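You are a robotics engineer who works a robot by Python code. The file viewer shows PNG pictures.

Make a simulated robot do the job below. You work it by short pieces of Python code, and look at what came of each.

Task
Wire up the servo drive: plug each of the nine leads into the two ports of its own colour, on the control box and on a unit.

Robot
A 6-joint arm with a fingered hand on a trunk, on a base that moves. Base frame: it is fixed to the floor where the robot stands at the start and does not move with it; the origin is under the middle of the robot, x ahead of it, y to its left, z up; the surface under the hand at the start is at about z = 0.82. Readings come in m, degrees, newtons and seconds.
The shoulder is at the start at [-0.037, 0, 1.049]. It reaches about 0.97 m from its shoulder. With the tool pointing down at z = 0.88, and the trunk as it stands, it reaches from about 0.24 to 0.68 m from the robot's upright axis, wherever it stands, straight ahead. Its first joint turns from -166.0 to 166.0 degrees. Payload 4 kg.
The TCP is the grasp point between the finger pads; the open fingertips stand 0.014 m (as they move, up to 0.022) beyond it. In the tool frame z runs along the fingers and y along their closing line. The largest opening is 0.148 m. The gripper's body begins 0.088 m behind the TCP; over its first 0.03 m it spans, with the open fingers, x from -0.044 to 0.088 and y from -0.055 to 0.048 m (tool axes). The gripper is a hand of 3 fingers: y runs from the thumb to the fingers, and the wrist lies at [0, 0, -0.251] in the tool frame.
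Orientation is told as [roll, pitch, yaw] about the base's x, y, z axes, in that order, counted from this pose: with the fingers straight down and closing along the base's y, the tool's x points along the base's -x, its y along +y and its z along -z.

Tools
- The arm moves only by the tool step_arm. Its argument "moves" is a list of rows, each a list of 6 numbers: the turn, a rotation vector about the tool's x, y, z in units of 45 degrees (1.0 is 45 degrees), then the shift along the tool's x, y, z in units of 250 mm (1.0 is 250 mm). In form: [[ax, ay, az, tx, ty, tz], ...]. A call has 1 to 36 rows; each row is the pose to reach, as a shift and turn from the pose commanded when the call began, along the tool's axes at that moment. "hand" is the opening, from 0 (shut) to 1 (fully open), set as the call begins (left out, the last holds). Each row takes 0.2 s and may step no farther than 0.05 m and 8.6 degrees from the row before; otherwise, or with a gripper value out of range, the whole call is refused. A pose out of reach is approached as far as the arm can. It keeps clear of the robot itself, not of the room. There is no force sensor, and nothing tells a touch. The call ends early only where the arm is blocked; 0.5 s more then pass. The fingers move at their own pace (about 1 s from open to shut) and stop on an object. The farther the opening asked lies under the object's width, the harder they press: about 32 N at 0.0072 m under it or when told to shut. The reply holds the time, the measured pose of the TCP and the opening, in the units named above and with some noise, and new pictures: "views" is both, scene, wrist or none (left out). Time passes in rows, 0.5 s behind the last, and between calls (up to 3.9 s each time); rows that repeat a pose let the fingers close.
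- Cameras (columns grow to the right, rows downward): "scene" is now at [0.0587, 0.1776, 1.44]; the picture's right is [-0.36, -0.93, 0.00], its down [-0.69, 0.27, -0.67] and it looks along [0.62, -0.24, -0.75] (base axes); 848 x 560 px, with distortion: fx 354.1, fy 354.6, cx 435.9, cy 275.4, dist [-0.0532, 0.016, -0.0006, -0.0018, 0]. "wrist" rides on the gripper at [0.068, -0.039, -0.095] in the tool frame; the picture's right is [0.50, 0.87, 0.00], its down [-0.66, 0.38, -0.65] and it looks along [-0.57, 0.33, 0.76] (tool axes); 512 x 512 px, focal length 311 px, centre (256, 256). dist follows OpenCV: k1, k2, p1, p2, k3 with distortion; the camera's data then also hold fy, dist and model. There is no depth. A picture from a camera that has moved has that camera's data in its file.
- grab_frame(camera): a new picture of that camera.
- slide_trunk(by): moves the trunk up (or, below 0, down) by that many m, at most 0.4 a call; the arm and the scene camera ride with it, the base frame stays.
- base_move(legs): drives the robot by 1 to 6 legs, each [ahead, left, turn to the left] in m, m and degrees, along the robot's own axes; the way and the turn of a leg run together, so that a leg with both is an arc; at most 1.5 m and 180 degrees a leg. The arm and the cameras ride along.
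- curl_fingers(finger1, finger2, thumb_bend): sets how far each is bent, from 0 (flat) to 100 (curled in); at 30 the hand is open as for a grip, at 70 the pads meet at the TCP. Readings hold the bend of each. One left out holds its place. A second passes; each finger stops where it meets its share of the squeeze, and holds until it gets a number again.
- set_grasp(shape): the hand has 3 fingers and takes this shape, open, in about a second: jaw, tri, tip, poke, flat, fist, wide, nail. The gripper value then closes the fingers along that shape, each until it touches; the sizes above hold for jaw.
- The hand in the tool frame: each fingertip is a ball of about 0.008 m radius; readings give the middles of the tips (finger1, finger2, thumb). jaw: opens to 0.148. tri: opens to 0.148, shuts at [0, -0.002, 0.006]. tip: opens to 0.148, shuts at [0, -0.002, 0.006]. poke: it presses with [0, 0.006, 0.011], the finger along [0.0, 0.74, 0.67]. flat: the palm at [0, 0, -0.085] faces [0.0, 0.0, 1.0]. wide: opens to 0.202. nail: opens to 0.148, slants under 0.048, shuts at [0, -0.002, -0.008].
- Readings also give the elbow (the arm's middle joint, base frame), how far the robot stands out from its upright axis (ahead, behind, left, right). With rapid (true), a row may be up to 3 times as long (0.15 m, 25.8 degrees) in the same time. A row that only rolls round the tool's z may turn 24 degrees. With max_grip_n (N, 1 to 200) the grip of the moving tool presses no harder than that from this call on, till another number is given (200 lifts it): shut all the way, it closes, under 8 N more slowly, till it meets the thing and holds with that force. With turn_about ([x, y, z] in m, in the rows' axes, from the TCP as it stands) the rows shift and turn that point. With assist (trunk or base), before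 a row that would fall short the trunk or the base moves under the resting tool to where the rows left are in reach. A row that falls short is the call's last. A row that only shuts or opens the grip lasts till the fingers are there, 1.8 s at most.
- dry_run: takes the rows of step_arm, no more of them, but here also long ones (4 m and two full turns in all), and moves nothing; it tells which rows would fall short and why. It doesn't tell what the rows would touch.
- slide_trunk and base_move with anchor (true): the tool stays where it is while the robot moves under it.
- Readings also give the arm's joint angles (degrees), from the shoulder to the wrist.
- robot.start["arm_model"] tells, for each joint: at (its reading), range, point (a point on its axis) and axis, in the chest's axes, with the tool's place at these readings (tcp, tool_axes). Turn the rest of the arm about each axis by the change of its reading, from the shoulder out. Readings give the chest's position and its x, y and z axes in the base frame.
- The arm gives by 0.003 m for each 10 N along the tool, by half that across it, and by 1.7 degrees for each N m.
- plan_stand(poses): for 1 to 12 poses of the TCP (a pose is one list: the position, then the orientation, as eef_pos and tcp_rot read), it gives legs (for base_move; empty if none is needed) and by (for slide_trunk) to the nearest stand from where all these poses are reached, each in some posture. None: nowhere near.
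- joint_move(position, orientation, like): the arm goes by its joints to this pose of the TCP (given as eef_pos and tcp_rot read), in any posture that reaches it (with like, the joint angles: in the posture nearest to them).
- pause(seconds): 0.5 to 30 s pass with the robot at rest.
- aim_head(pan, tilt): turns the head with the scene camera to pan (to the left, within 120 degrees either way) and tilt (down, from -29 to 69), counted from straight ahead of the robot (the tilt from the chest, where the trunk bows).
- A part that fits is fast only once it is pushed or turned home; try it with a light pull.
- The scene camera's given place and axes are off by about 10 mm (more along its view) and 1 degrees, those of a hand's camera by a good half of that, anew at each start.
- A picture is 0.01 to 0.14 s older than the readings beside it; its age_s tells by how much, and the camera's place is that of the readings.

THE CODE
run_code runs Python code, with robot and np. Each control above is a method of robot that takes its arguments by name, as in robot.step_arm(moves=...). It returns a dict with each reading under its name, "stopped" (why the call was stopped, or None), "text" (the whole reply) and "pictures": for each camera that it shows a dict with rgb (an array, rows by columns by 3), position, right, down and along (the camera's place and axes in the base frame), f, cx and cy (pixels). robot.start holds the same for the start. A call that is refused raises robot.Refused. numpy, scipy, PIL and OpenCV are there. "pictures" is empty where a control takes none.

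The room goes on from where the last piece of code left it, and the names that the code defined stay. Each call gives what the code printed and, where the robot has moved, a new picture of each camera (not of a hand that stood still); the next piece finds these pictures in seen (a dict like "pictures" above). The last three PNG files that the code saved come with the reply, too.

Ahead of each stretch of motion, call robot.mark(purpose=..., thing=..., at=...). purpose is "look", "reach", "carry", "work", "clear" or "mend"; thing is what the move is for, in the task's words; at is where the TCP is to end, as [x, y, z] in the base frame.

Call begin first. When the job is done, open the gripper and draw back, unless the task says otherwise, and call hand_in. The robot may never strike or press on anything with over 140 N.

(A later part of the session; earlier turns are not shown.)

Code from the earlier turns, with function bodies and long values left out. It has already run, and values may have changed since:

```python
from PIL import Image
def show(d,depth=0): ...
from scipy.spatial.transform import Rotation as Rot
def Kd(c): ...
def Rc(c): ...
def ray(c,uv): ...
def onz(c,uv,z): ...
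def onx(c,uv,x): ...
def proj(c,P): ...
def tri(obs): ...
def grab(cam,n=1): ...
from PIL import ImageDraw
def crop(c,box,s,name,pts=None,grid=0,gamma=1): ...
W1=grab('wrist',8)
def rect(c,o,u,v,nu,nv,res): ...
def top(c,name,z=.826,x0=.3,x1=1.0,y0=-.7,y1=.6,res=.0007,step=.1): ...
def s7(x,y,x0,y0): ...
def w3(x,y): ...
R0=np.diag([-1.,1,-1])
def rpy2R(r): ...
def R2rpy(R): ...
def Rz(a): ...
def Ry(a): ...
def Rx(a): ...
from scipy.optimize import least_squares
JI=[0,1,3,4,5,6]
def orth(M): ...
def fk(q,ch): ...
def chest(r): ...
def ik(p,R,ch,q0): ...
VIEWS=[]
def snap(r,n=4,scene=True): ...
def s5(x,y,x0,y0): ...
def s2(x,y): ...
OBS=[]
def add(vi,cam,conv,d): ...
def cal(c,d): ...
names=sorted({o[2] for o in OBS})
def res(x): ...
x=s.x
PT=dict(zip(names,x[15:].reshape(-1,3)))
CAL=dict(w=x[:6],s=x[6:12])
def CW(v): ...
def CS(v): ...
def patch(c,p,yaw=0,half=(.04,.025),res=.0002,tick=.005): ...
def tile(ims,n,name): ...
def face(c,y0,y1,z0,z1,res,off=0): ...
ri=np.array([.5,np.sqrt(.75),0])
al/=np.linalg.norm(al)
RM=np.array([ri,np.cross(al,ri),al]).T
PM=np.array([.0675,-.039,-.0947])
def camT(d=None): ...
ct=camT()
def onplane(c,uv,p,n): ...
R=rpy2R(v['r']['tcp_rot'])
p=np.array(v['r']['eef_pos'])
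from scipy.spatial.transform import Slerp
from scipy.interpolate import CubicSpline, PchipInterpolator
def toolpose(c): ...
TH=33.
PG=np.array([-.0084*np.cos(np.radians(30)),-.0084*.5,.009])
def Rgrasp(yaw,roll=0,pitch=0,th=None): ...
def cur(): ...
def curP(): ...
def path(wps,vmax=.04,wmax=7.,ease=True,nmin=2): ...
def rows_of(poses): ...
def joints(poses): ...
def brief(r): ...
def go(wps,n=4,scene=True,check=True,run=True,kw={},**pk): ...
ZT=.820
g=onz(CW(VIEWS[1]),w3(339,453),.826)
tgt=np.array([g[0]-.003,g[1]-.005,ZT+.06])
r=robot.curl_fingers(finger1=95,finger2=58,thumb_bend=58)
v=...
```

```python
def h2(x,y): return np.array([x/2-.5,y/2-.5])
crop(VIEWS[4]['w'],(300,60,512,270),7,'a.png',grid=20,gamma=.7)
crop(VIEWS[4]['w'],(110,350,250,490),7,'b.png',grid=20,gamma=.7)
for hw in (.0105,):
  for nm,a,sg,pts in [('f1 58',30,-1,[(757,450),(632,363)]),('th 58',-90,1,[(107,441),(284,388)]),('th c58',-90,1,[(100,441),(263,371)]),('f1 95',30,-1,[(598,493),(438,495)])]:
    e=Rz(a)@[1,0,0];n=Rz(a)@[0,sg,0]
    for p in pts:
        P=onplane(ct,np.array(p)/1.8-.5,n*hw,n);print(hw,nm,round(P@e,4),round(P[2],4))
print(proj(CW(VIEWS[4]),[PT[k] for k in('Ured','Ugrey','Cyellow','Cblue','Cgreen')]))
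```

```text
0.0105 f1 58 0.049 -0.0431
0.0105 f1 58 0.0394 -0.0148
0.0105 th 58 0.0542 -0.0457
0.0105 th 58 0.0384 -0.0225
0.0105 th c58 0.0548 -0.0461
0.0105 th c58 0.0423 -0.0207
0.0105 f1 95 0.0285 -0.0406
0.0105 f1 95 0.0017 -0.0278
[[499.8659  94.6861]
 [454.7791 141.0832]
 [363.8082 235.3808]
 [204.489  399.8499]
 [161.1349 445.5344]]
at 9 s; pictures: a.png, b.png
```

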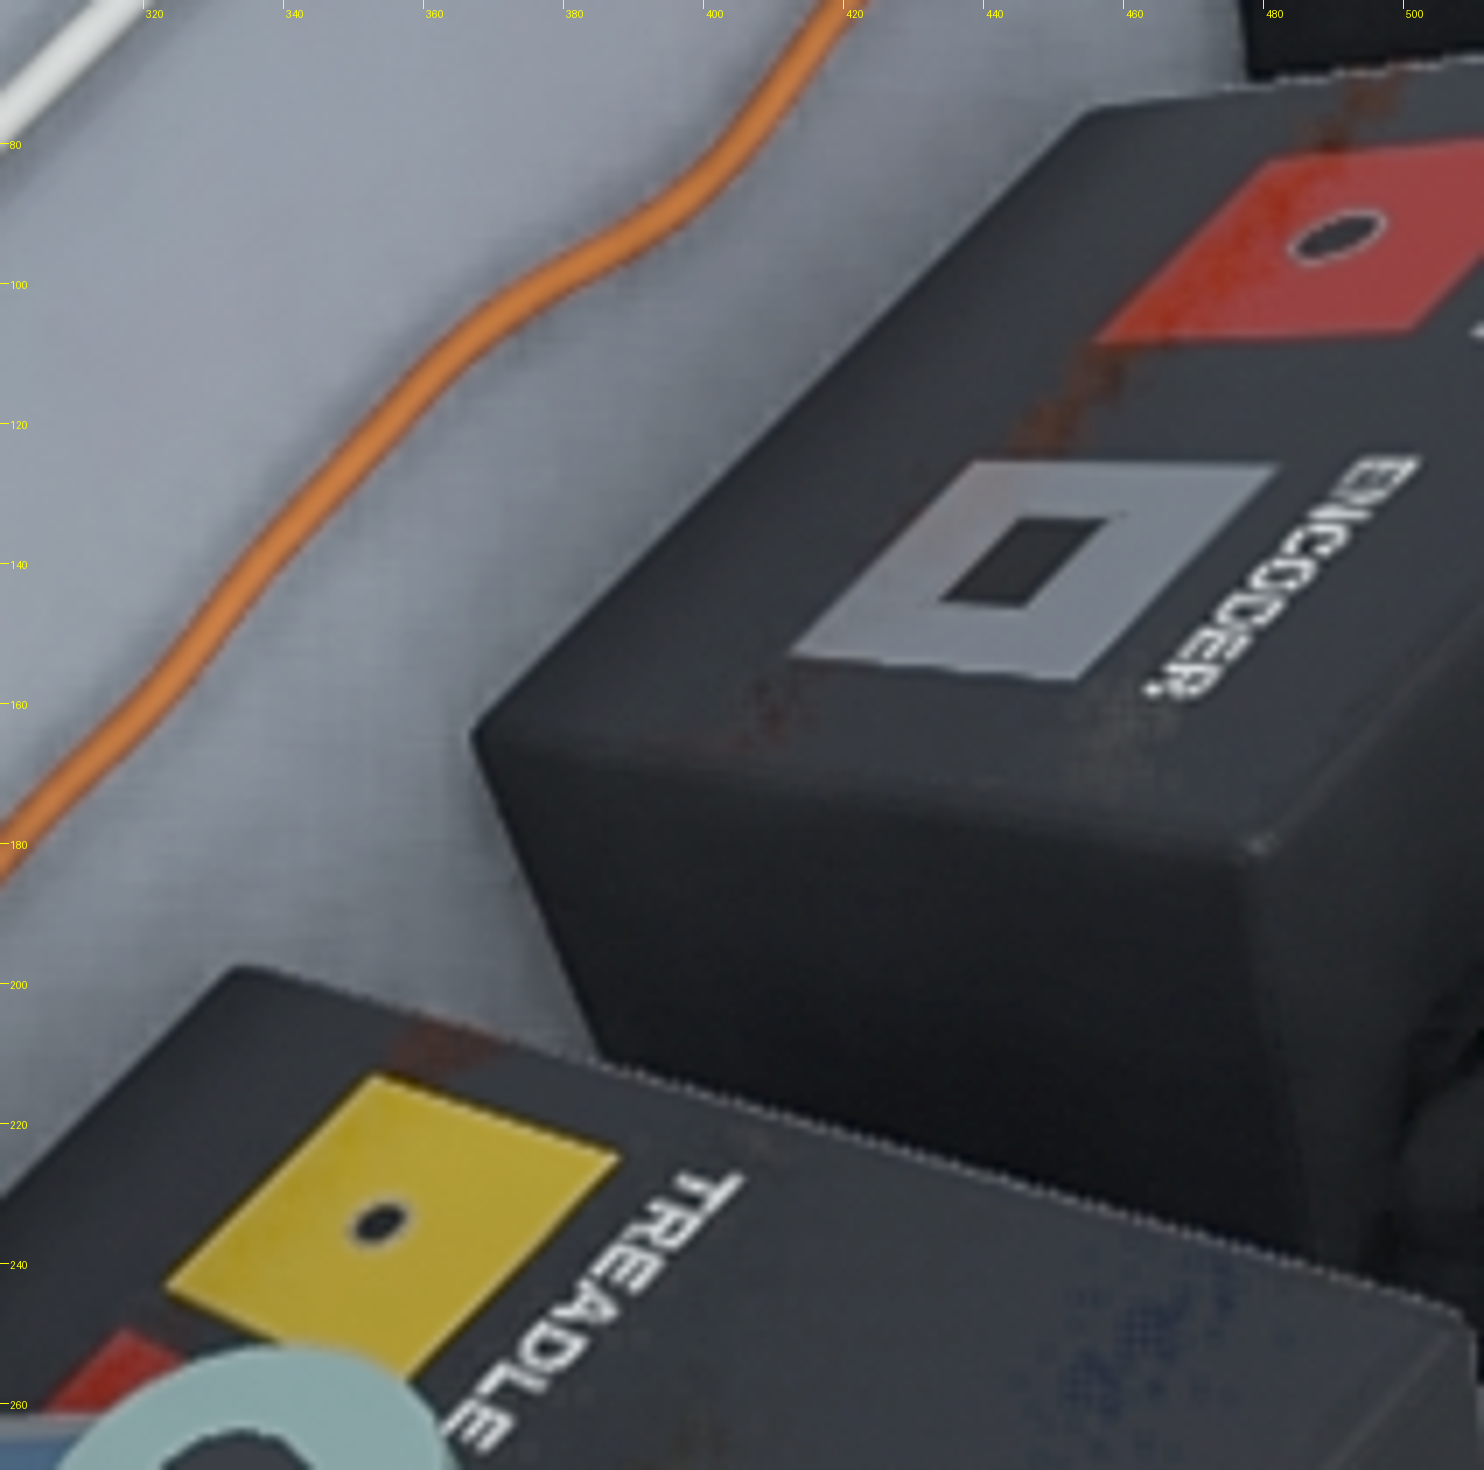

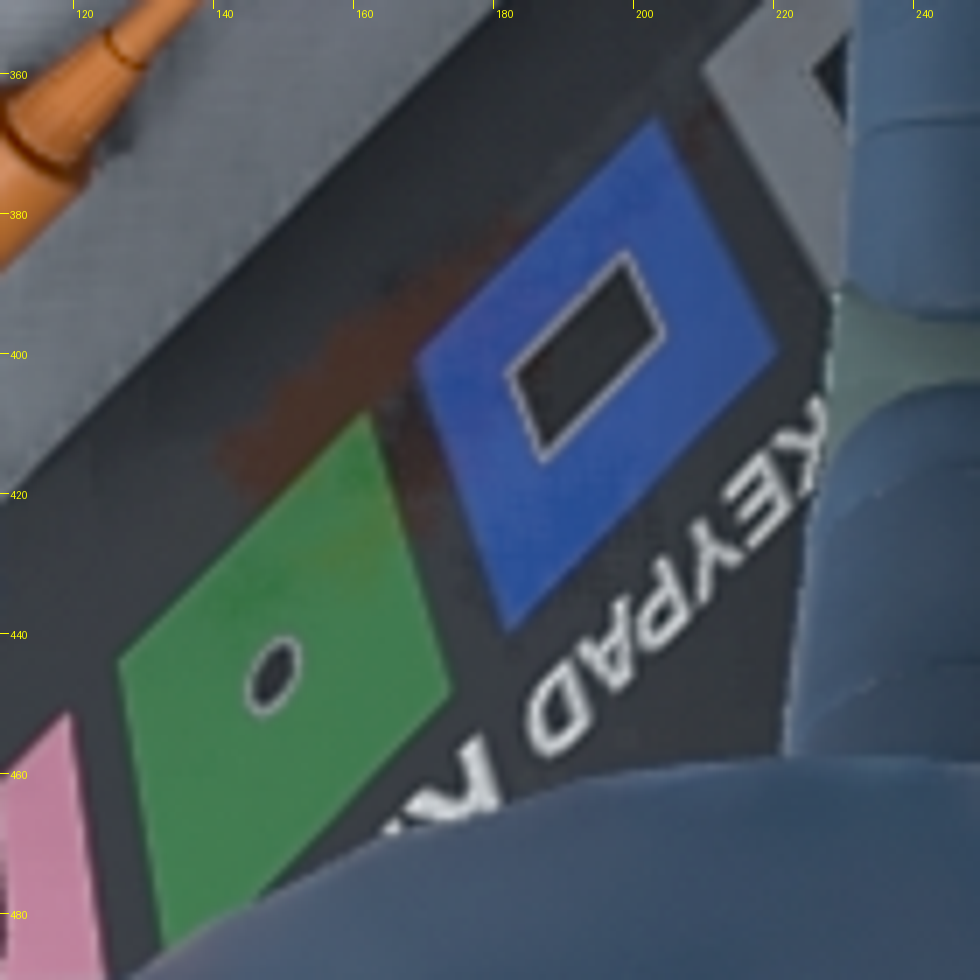

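```python
from scipy.ndimage import map_coordinates, gaussian_filter1d
add(4,'w',lambda x,y:s7(x,y,300,60),dict(Ured=(1337,238),Ugrey=(1025,563),Cyellow=(380,1224),b_motR=(471,737),b_ctlL=(238,964),b_motL=(1092,109)))
add(4,'w',lambda x,y:s7(x,y,110,350),dict(Cblue=(586,357),Cgreen=(274,677)))
def res(x):
    cw,cs=x[:6],x[6:12];P=dict(zip(names,x[15:].reshape(-1,3)));zt,zp,zl=x[12:15]
    cams={(vi,k):cal(VIEWS[vi][k],cw if k=='w' else cs) for vi in (0,1,2,4) for k in'ws'}
    r=[(proj(cams[o[0],o[1]],P[o[2]])-o[3])/(.35 if o[2][0] in'UC' else .8) for o in OBS]
    r+=[cw[:3]/.005,cw[3:]/.01,cs[:3]/.02,cs[3:]/.017]
    r.append([(P[n][2]-{'U':zp,'C':zp,'L':zl,'R':zl,'b':zt}[n[0]])/.0007 for n in names])
    return np.concatenate(r)
s=least_squares(res,x,loss='soft_l1',x_scale=.01)
x=s.x;sd=np.sqrt(np.diag(np.linalg.inv(s.jac.T@s.jac)))
print(x[:15],sd[:15],np.sqrt(np.mean(s.fun**2)),sep='\n')
PT.update(zip(names,x[15:].reshape(-1,3)));CAL=dict(w=x[:6],s=x[6:12])
print(s.fun[:2*len(OBS)].reshape(-1,2)[-8:])
PORTS=[n for n in names if n[0] in 'UC']
A=np.array([PT[n] for n in PORTS]);k=np.polyfit(A[:,1],A[:,0],1);print(k,np.degrees(np.arctan(-k[0])))
WD=dict(yaw=np.degrees(np.arctan(-k[0])),x0=k[1],z=A[:,2].mean(),h=.0155,zt=x[12])
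WD['s']={n:PT[n][1]/np.cos(np.radians(WD['yaw'])) for n in PORTS}
def port(n,W=None):
    W=W or WD;return np.array([W['x0'],0,W['z']])+Rz(W['yaw'])@[0,W['s'][n],0]
def faceimg(c,n,half=.022,res=.0001):
    T=Rz(WD['yaw'])@[0,1,0];N=int(2*half/res)
    return Image.fromarray((255*(rect(c,port(n)+T*half+[0,0,half],-T,[0,0,-1],N,N,res)/255)**.7).astype('u1'))
tile([faceimg(CW(VIEWS[i]),n) for i,n in[(4,'Ured'),(4,'Ugrey'),(4,'Cyellow'),(4,'Cblue'),(4,'Cgreen'),(3,'Cred'),(2,'Cyellow'),(2,'Ugrey')]],4,'a.png')
print(proj(camT(),robot.start['fingertips']))
```

```text
[ 0.0038 -0.004  -0.0017 -0.0081  0.0009 -0.0094  0.0013  0.0093  0.0325 -0.0048  0.0016 -0.0068  0.8145  0.858   0.8198]
[0.0006 0.0011 0.0053 0.0011 0.0012 0.0015 0.0024 0.002  0.0046 0.0013 0.0012 0.0013 0.0047 0.0046 0.0047]
0.4926991403644651
[[ 0.241   0.2033]
 [-0.519  -0.1508]
 [-0.1087  0.1171]
 [ 0.2763 -0.0304]
 [ 0.3848  0.2638]
 [ 0.2146  0.2235]
 [-0.0663 -0.2203]
 [ 0.132  -0.1333]]
[-0.0491  0.8271] 2.812011954385206
[[463.7883 152.3973]
 [248.2884 353.5193]
 [ 29.265  148.786 ]]
at 9 s; pictures: a.png
```

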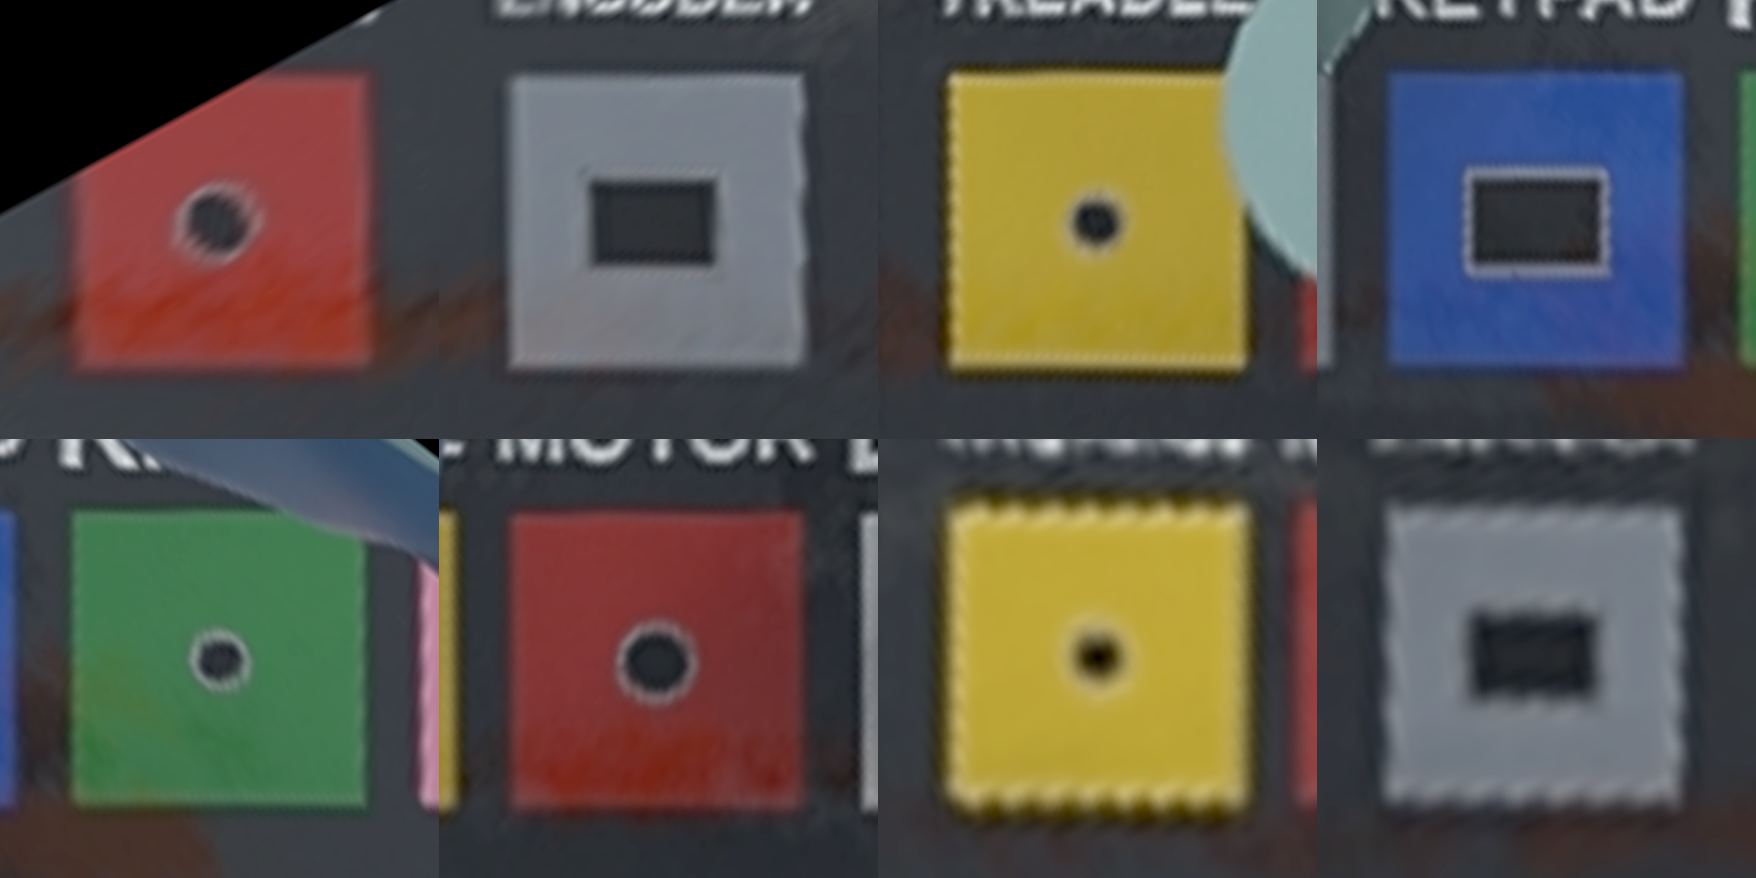

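```python
def sphere_outline(c,P,r,n=40):
    v=np.array(P)-c['position'];d=np.linalg.norm(v);v/=d;a=np.cross(v,[.3,.2,.9]);a/=np.linalg.norm(a);b=np.cross(v,a)
    t=np.linspace(0,2*np.pi,n)[:,None];return proj(c,P-v*r*r/d+r*np.sqrt(1-r*r/d/d)*(a*np.cos(t)+b*np.sin(t)))
def overlay(c,box,s,lines,name=None,gamma=.8,grid=0,col=(255,255,0)):
    im=crop(c,box,s,None,gamma=gamma,grid=grid);d=ImageDraw.Draw(im);x0,y0=int(box[0]),int(box[1])
    for L in lines: d.line([((p[0]+.5-x0)*s,(p[1]+.5-y0)*s) for p in L],fill=col)
    if name: im.save(name)
    return im
ims=[];ct=camT()
for vi,f in [(2,0),(2,1),(2,2),(3,0),(3,1),(3,2),(4,0),(4,2)]:
    P=np.array(VIEWS[vi]['r']['fingertips'][f]);u=proj(ct,P)
    ims.append(overlay(VIEWS[vi]['w'],(u[0]-45,u[1]-45,u[0]+45,u[1]+45),5,[sphere_outline(ct,P,.008)],grid=20))
tile(ims,4,'a.png')
```

```text
at 9 s; pictures: a.png
```

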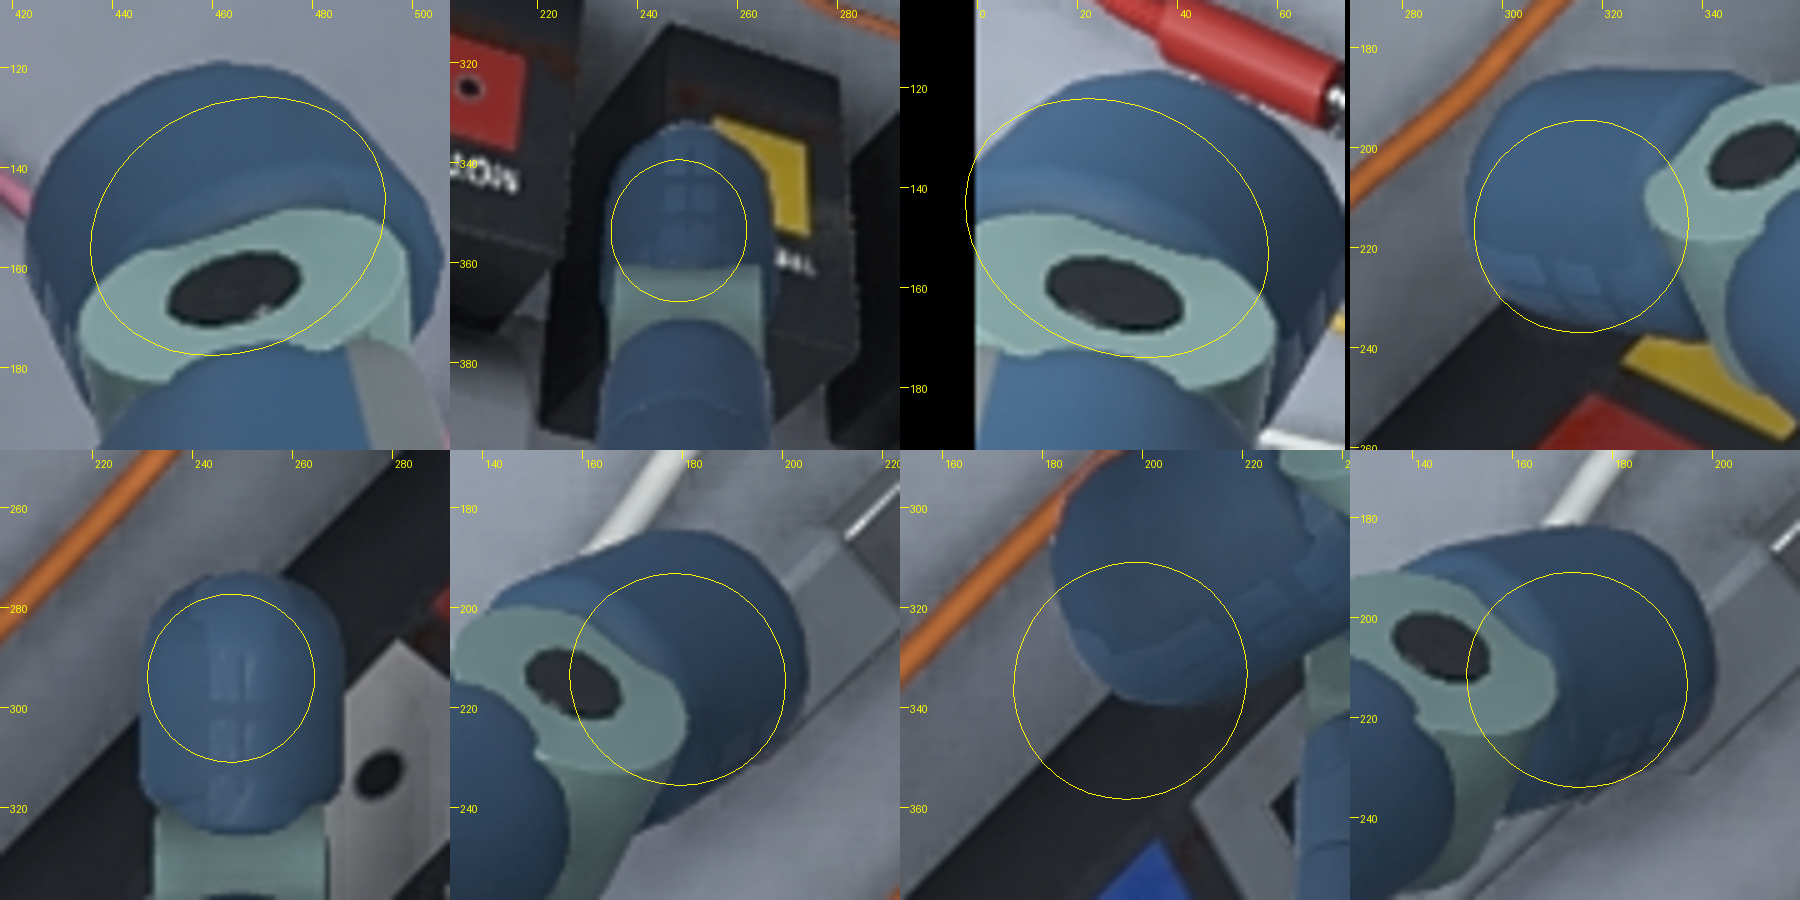

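```python
def setcamz(dz):
    CAL['w']=CAL['w'].copy();CAL['w'][:3]+=RM.T@[0,0,-dz]
    CAL['s']=CAL['s'].copy();CAL['s'][:3]+=Rc(VIEWS[2]['s']).T@[0,0,dz]
    WD['z']+=dz;WD['zt']+=dz
    for n in PT: PT[n]=PT[n]+[0,0,dz]
setcamz(.003);WD['h']=.015
def boxlines(x0,x1,w,h):
    c=np.array([[x,y,z] for x in(x0,x1) for y in(-w/2,w/2) for z in(-h/2,h/2)])
    return [c[[0,1,3,2,0]],c[[4,5,7,6,4]]]+[c[[i,i+4]] for i in range(4)]
USB=dict(L=.026,W=.016,H=.012,l=.012,w=.012,h=.008)
def usb_lines(): return boxlines(-USB['L'],0,USB['W'],USB['H'])+boxlines(0,USB['l'],USB['w'],USB['h'])
def show_plug(c,p,R,lines,half=30,s=9,gamma=.7):
    u=proj(c,p-R[:,0]*.005)
    return overlay(c,(u[0]-half,u[1]-half,u[0]+half,u[1]+half),s,[proj(c,p+L@R.T) for L in lines],gamma=gamma,grid=10)
zc=WD['zt']+.006
p=onz(CW(VIEWS[1]),w3(360,459),zc);print(p,WD['zt'])
tile([show_plug(c,p,Rz(90),L,half=h,s=450/(2*h)) for L in([],usb_lines()) for c,h in[(CW(VIEWS[1]),20),(CW(VIEWS[2]),30),(CW(VIEWS[4]),35),(CS(VIEWS[4]),14)]],4,'a.png')
```

```text
[0.755  0.0536 0.8235] 0.817501196874799
at 9 s; pictures: a.png
```

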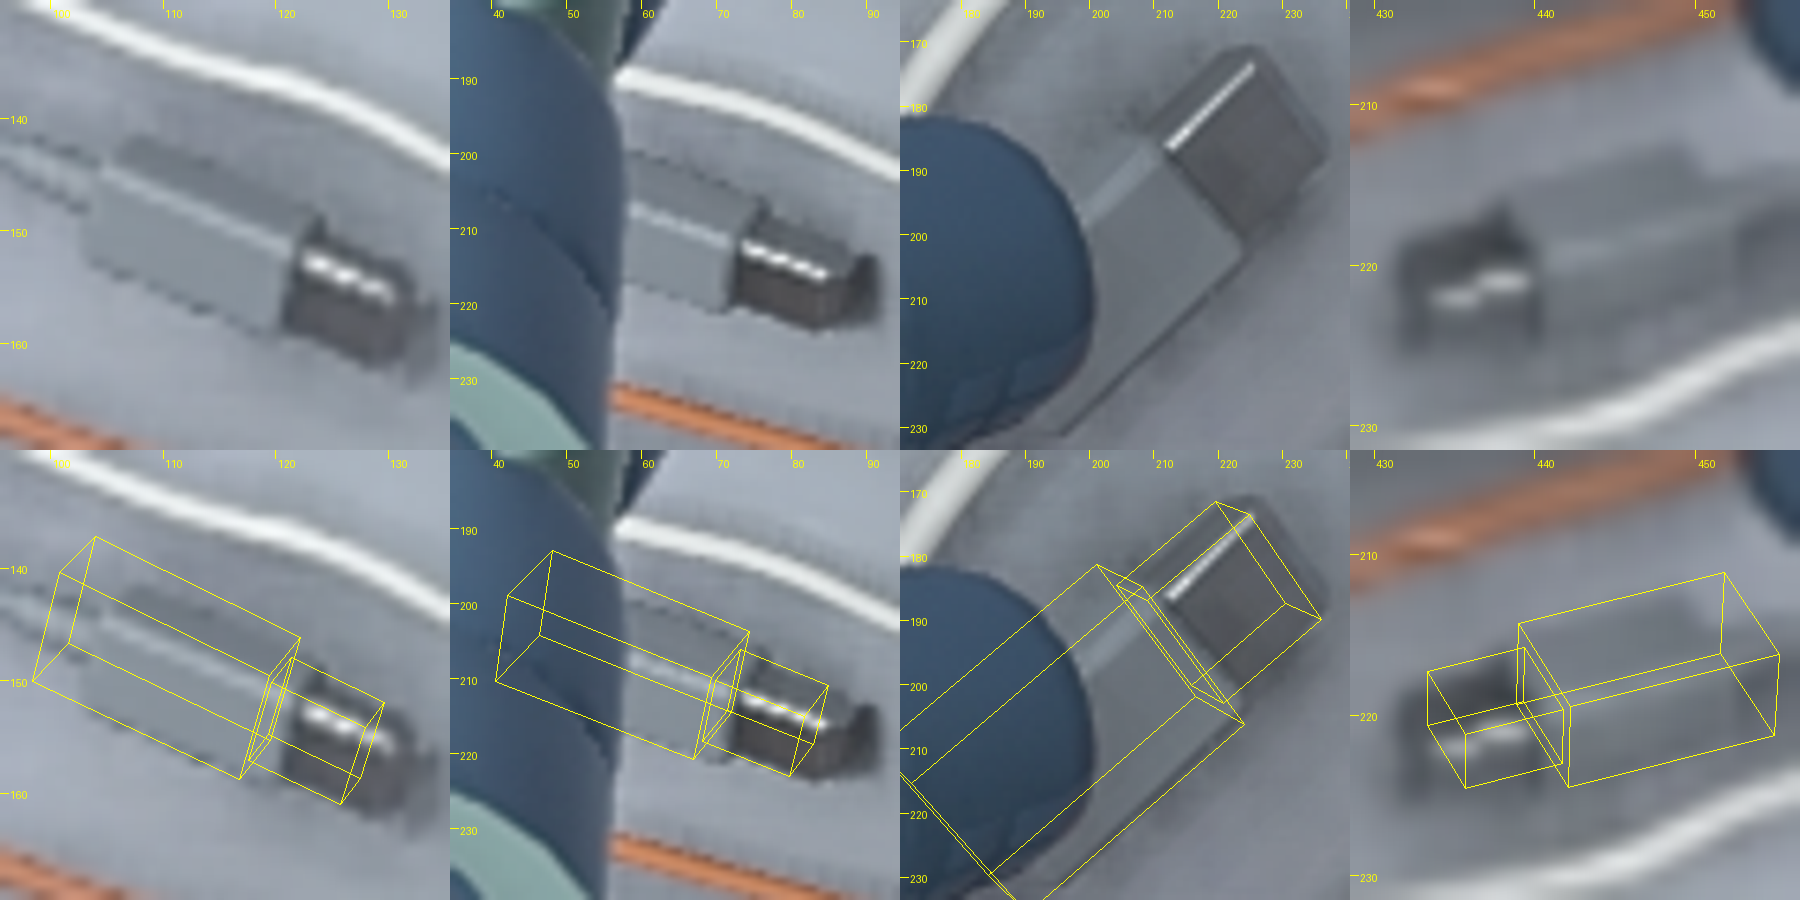

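```python
def tilepix(c,p,R,half,s,X,Y):
    u=proj(c,p-R[:,0]*.005);return np.array([int(u[0]-half)+X/s-.5,int(u[1]-half)+Y/s-.5])
ob=[]
for vi,h,dx,d in [(1,20,0,dict(BnR=(102,168),BnF=(292,250),BfR=(83,255),BfF=(282,338),SnF=(395,297),SnR=(303,260),SfF=(378,368),bnR=(130,135),bnF=(320,215))),(2,30,450,dict(SnR=(742,246),SnF=(829,275),SfF=(818,331),BfF=(728,314),BnF=(733,241),bnF=(768,207))),(4,35,900,dict(SnR=(1167,149),SnF=(1254,65),SfF=(1326,156),BfF=(1245,250),BnF=(1157,143)))]:
    c=CW(VIEWS[vi])
    for k,(X,Y) in d.items(): ob.append((c,k,tilepix(c,p,Rz(90),h,450/(2*h),X-dx,Y)))
ex=tilepix(CW(VIEWS[4]),p,Rz(90),35,450/70,1063-900,432)
def f(x):
    L,W,H,l,w,h=x[4:];r=[];R=Rz(x[3]);e=.0004
    M=dict(BnR=(-L,W/2-e,H/2-e),BnF=(0,W/2-e,H/2-e),BfR=(-L,-W/2+e,H/2-e),BfF=(0,-W/2+e,H/2-e),SnF=(l,w/2,h/2),SnR=(0.0005,w/2,h/2),SfF=(l,-w/2,h/2),bnR=(-L,W/2-e,-H/2+e),bnF=(0,W/2-e,-H/2+e))
    for c,k,u in ob: r+=list(proj(c,x[:3]+R@M[k])-u)
    c=CW(VIEWS[4]);a=proj(c,x[:3]+R@M['BfF']);b=proj(c,x[:3]+R@M['BfR']);t=(b-a)/np.linalg.norm(b-a);r.append(t[0]*(ex-a)[1]-t[1]*(ex-a)[0])
    r.append((h-.008)/.0005)
    return r
s=least_squares(f,[*p,90,.026,.016,.012,.012,.012,.008],x_scale=[.001]*3+[1]+[.001]*6);print(s.x,np.abs(s.fun).max())
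USB.update(zip('LWHlwh',s.x[4:]));pg,yg=s.x[:3],s.x[3]
tile([show_plug(c,pg,Rz(yg),usb_lines(),half=h,s=450/(2*h)) for c,h in[(CW(VIEWS[1]),20),(CW(VIEWS[2]),30),(CW(VIEWS[4]),35),(CS(VIEWS[4]),14)]],4,'a.png')
top(CW(VIEWS[4]),'b.png',z=.8195,x0=.69,x1=.83,y0=-.06,y1=.14,res=.0002,step=.02)
```

```text
[ 0.7575  0.056   0.8199 93.5446  0.0234  0.0139  0.0099  0.0118  0.0112  0.0079] 1.5565997659574862
at 9 s; pictures: a.png, b.png
```

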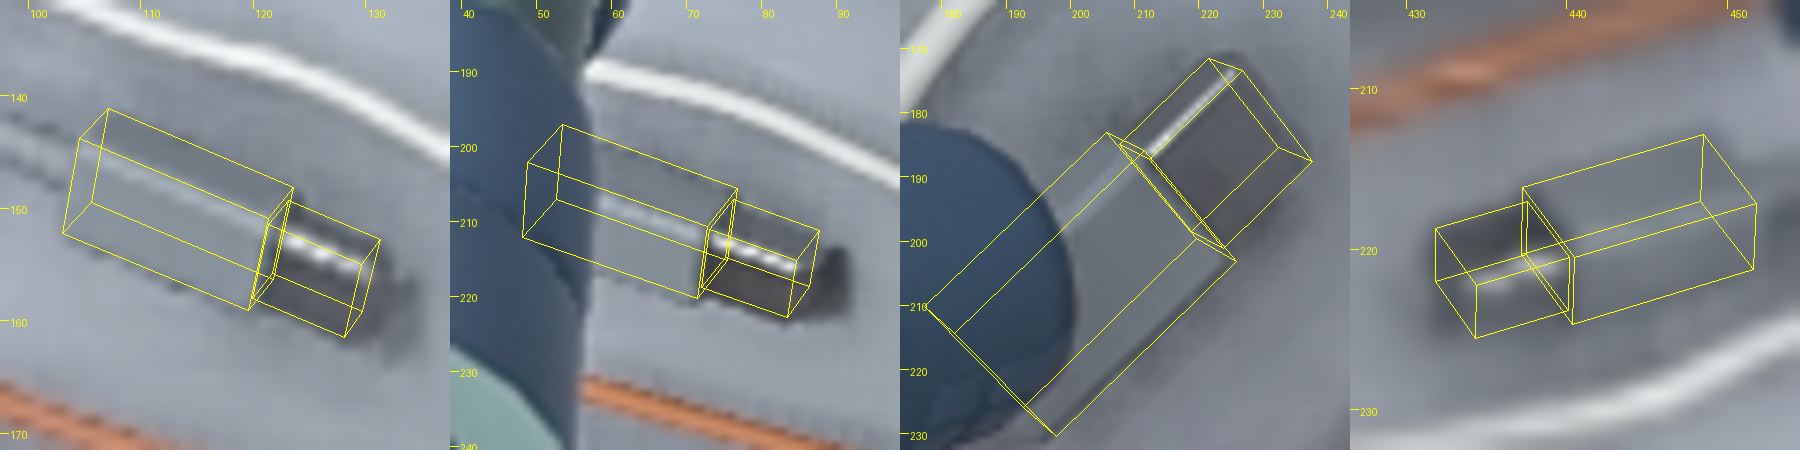

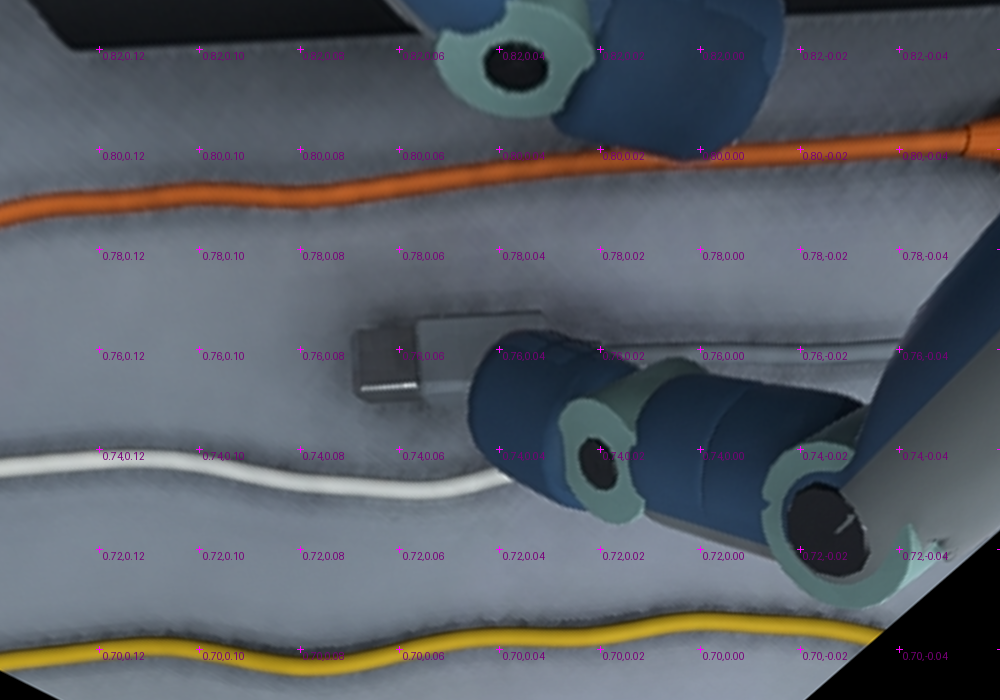

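```python
TH=35.
PG=np.array([-.009*np.cos(np.radians(30)),-.009*.5,.006])
WD['zt']=.816
def tipsG(r):
    G=(Ry(-TH)@R0@Rz(150));return ((np.array(r['fingertips'])-PG)@G.T*1000).round(1)
r=robot.curl_fingers(finger1=100,finger2=63.5,thumb_bend=63.5);brief(r);print(tipsG(r))
Pg=np.array([.7569,.056,0])-Rz(93)@[.0165,0,0]
v=go([(Pg+[0,0,.86],Rgrasp(93)),(Pg+[0,0,.833],Rgrasp(93))],vmax=.015)
print(tipsG(v['r']))
crop(v['w'],(130,130,370,370),5,'a.png',grid=20,gamma=.7)
crop(v['s'],(410,150,510,250),9,'b.png',grid=20,gamma=.8)
```

```text
{'clock': 9.6, 'stopped': None, 'eef_pos': [0.7567, 0.0383, 0.8908], 'tcp_rot': [18.1, 28.0, -55.5], 'bend': [100.0, 63.0, 64.0], 'fingertips': [[-0.0181, -0.0097, -0.0458], [-0.0174, 0.0101, 0.0055], [0.0007, -0.0146, -0.0014]], 'joint angles': [18.1, 30.1, 0.0, 57.8, 35.5, 90.4, -51.7]}
[[-39.2  -0.6  35.8]
 [ -1.1 -17.4  -0.2]
 [ -2.4  13.    7.4]]
6 rows; q min [ 18.  30.  58.  36.  88. -57.] max [ 18.  34.  60.  37.  91. -52.] err 0.0
{'clock': 11.3, 'stopped': None, 'eef_pos': [0.7595, 0.0444, 0.8434], 'tcp_rot': [18.8, 29.6, -52.1], 'bend': [100.0, 63.0, 63.0], 'fingertips': [[-0.0181, -0.0097, -0.0458], [-0.0174, 0.0101, 0.0055], [0.0002, -0.0135, -0.002]], 'joint angles': [17.3, 33.9, 0.0, 59.1, 36.1, 88.4, -56.4]}
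miss mm [2.23 1.74 1.5 ] deg [-0.38  0.31  0.18]
[[-39.2  -0.6  35.8]
 [ -1.1 -17.4  -0.2]
 [ -2.6  11.8   7.9]]
at 11 s; pictures: scene, wrist, a.png, b.png
```

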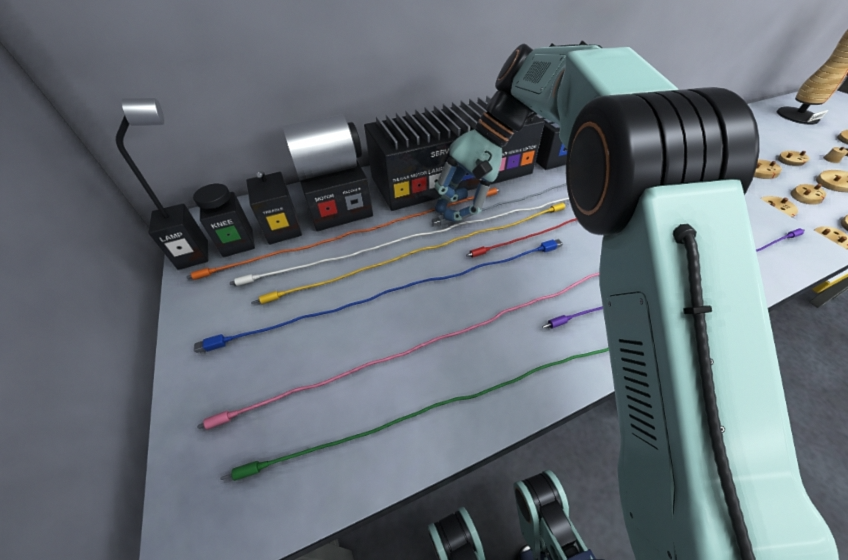

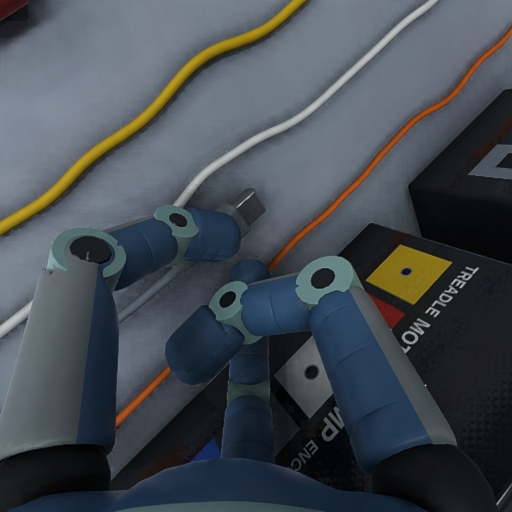

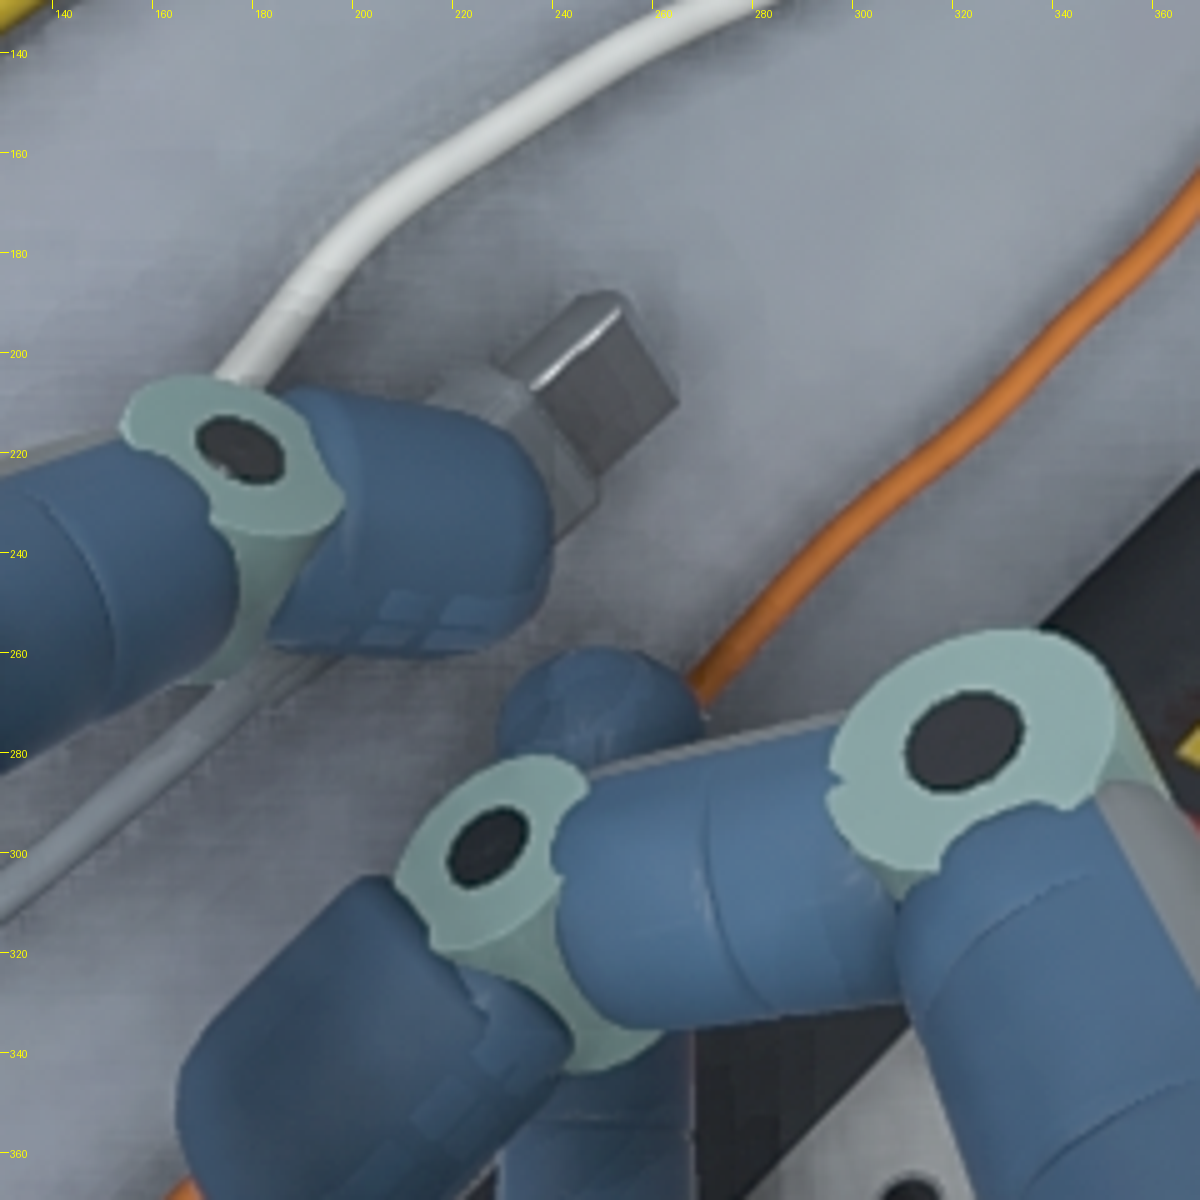

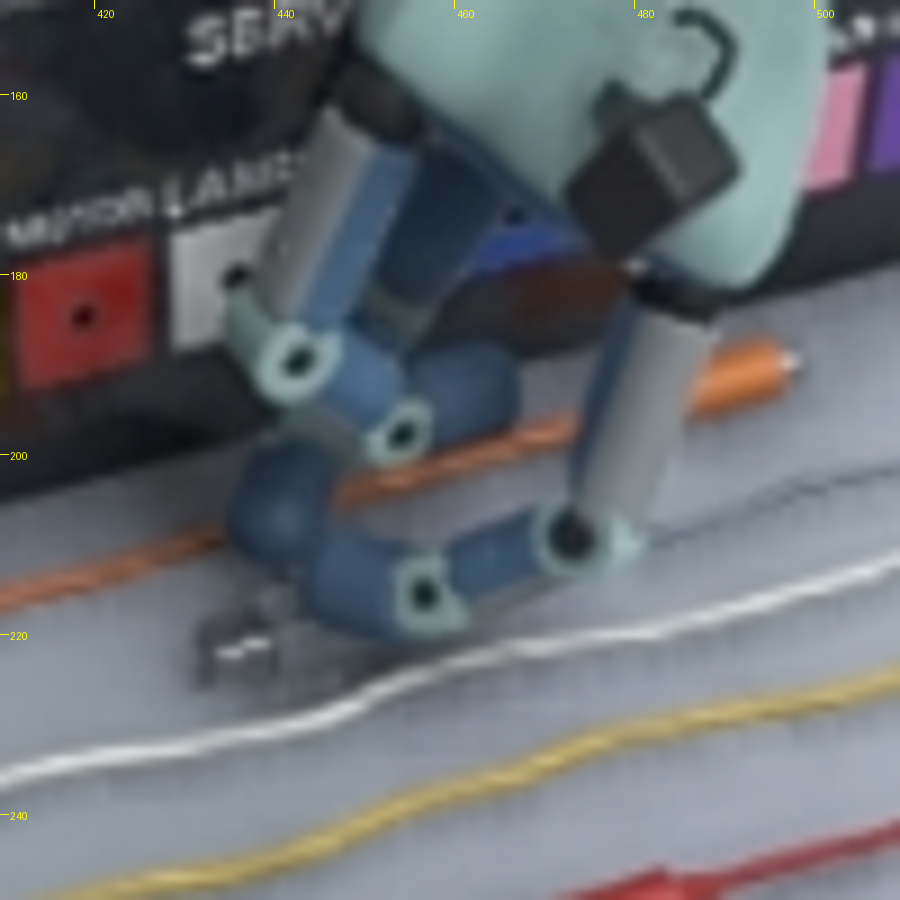

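```python
ct=camT();print(ct['position'])
def jp(a,sg,uv,hw=.0098):
    e=Rz(a)@[1,0,0];n=Rz(a)@[0,sg,0];P=onplane(ct,np.array(uv),n*hw,n);return np.array([P@e,P[2]])
D=[('f1 open',30,-1,w3(1441,744),w3(1394,493),(.082,.006)),('th open',-90,1,w3(45,733),w3(83,485),(.0815,.006)),
('f1 jaw58',30,-1,np.array([757,450])/1.8-.5,np.array([632,363])/1.8-.5,(.0306,.0057)),('th jaw58',-90,1,np.array([107,441])/1.8-.5,np.array([284,388])/1.8-.5,(.0297,.0062)),
('th c58(40)',-90,1,np.array([100,441])/1.8-.5,np.array([263,371])/1.8-.5,(.0321,.005)),('th 63.5',-90,1,(88.5,249),s5(241,451,130,130),(.0135,-.002)),
('f1 92',30,-1,np.array([598,493])/1.8-.5,np.array([438,495])/1.8-.5,(-.0192,-.0299)),('f1 100',30,-1,s5(965,742,130,130),s5(488,847,130,130),(-.0205,-.0458))]
B=np.array([.037,-.095])
for n,a,sg,u1,u2,t in D:
    p1,p2,t=jp(a,sg,u1,.0105),jp(a,sg,u2),np.array(t)
    an=[np.degrees(np.arctan2(-(b-a_)[0],(b-a_)[1])) for a_,b in[(B,p1),(p1,p2),(p2,t)]]
    print(n,p1,p2,t,np.round(an),[round(np.linalg.norm(b-a_),4) for a_,b in[(B,p1),(p1,p2),(p2,t)]])
```

```text
[ 0.073  -0.0378 -0.0963]
f1 open [ 0.0641 -0.0465] [ 0.0746 -0.0167] [0.082 0.006] [-29. -19. -18.] [np.float64(0.0556), np.float64(0.0316), np.float64(0.0239)]
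th open [ 0.0612 -0.045 ] [ 0.0733 -0.0162] [0.0815 0.006 ] [-26. -23. -20.] [np.float64(0.0556), np.float64(0.0312), np.float64(0.0237)]
f1 jaw58 [ 0.0541 -0.0413] [ 0.0443 -0.0113] [0.0306 0.0057] [-18.  18.  39.] [np.float64(0.0563), np.float64(0.0316), np.float64(0.0219)]
th jaw58 [ 0.0543 -0.0408] [ 0.0371 -0.0148] [0.0297 0.0062] [-18.  33.  19.] [np.float64(0.0568), np.float64(0.0312), np.float64(0.0222)]
th c58(40) [ 0.0549 -0.0412] [ 0.0414 -0.0128] [0.0321 0.005 ] [-18.  25.  28.] [np.float64(0.0567), np.float64(0.0315), np.float64(0.02)]
th 63.5 [ 0.0484 -0.0389] [ 0.0307 -0.0126] [ 0.0135 -0.002 ] [-12.  34.  58.] [np.float64(0.0572), np.float64(0.0317), np.float64(0.0203)]
f1 92 [ 0.0332 -0.0388] [ 0.0053 -0.0248] [-0.0192 -0.0299] [  4.  63. 102.] [np.float64(0.0564), np.float64(0.0312), np.float64(0.025)]
f1 100 [ 0.0306 -0.0391] [-0.0001 -0.0329] [-0.0205 -0.0458] [  7.  78. 122.] [np.float64(0.0562), np.float64(0.0313), np.float64(0.0242)]
at 11 s; pictures: none, as the robot has not moved
```

```python
r=robot.curl_fingers(thumb_bend=55);brief(r);print(tipsG(r));v=snap(r)
crop(v['w'],(40,130,370,370),4,'a.png',grid=20,gamma=.7)
```

```text
{'clock': 12.6, 'stopped': None, 'eef_pos': [0.7594, 0.0444, 0.8436], 'tcp_rot': [18.8, 29.6, -52.1], 'bend': [100.0, 63.0, 55.0], 'fingertips': [[-0.0181, -0.0097, -0.0458], [-0.0174, 0.0101, 0.0055], [0.0001, -0.0271, -0.0033]], 'joint angles': [17.3, 33.9, 0.0, 59.2, 36.1, 88.3, -56.4]}
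[[-39.2  -0.6  35.8]
 [ -1.1 -17.4  -0.2]
 [ -9.   23.5   5.1]]
at 13 s; pictures: scene, wrist, a.png
```

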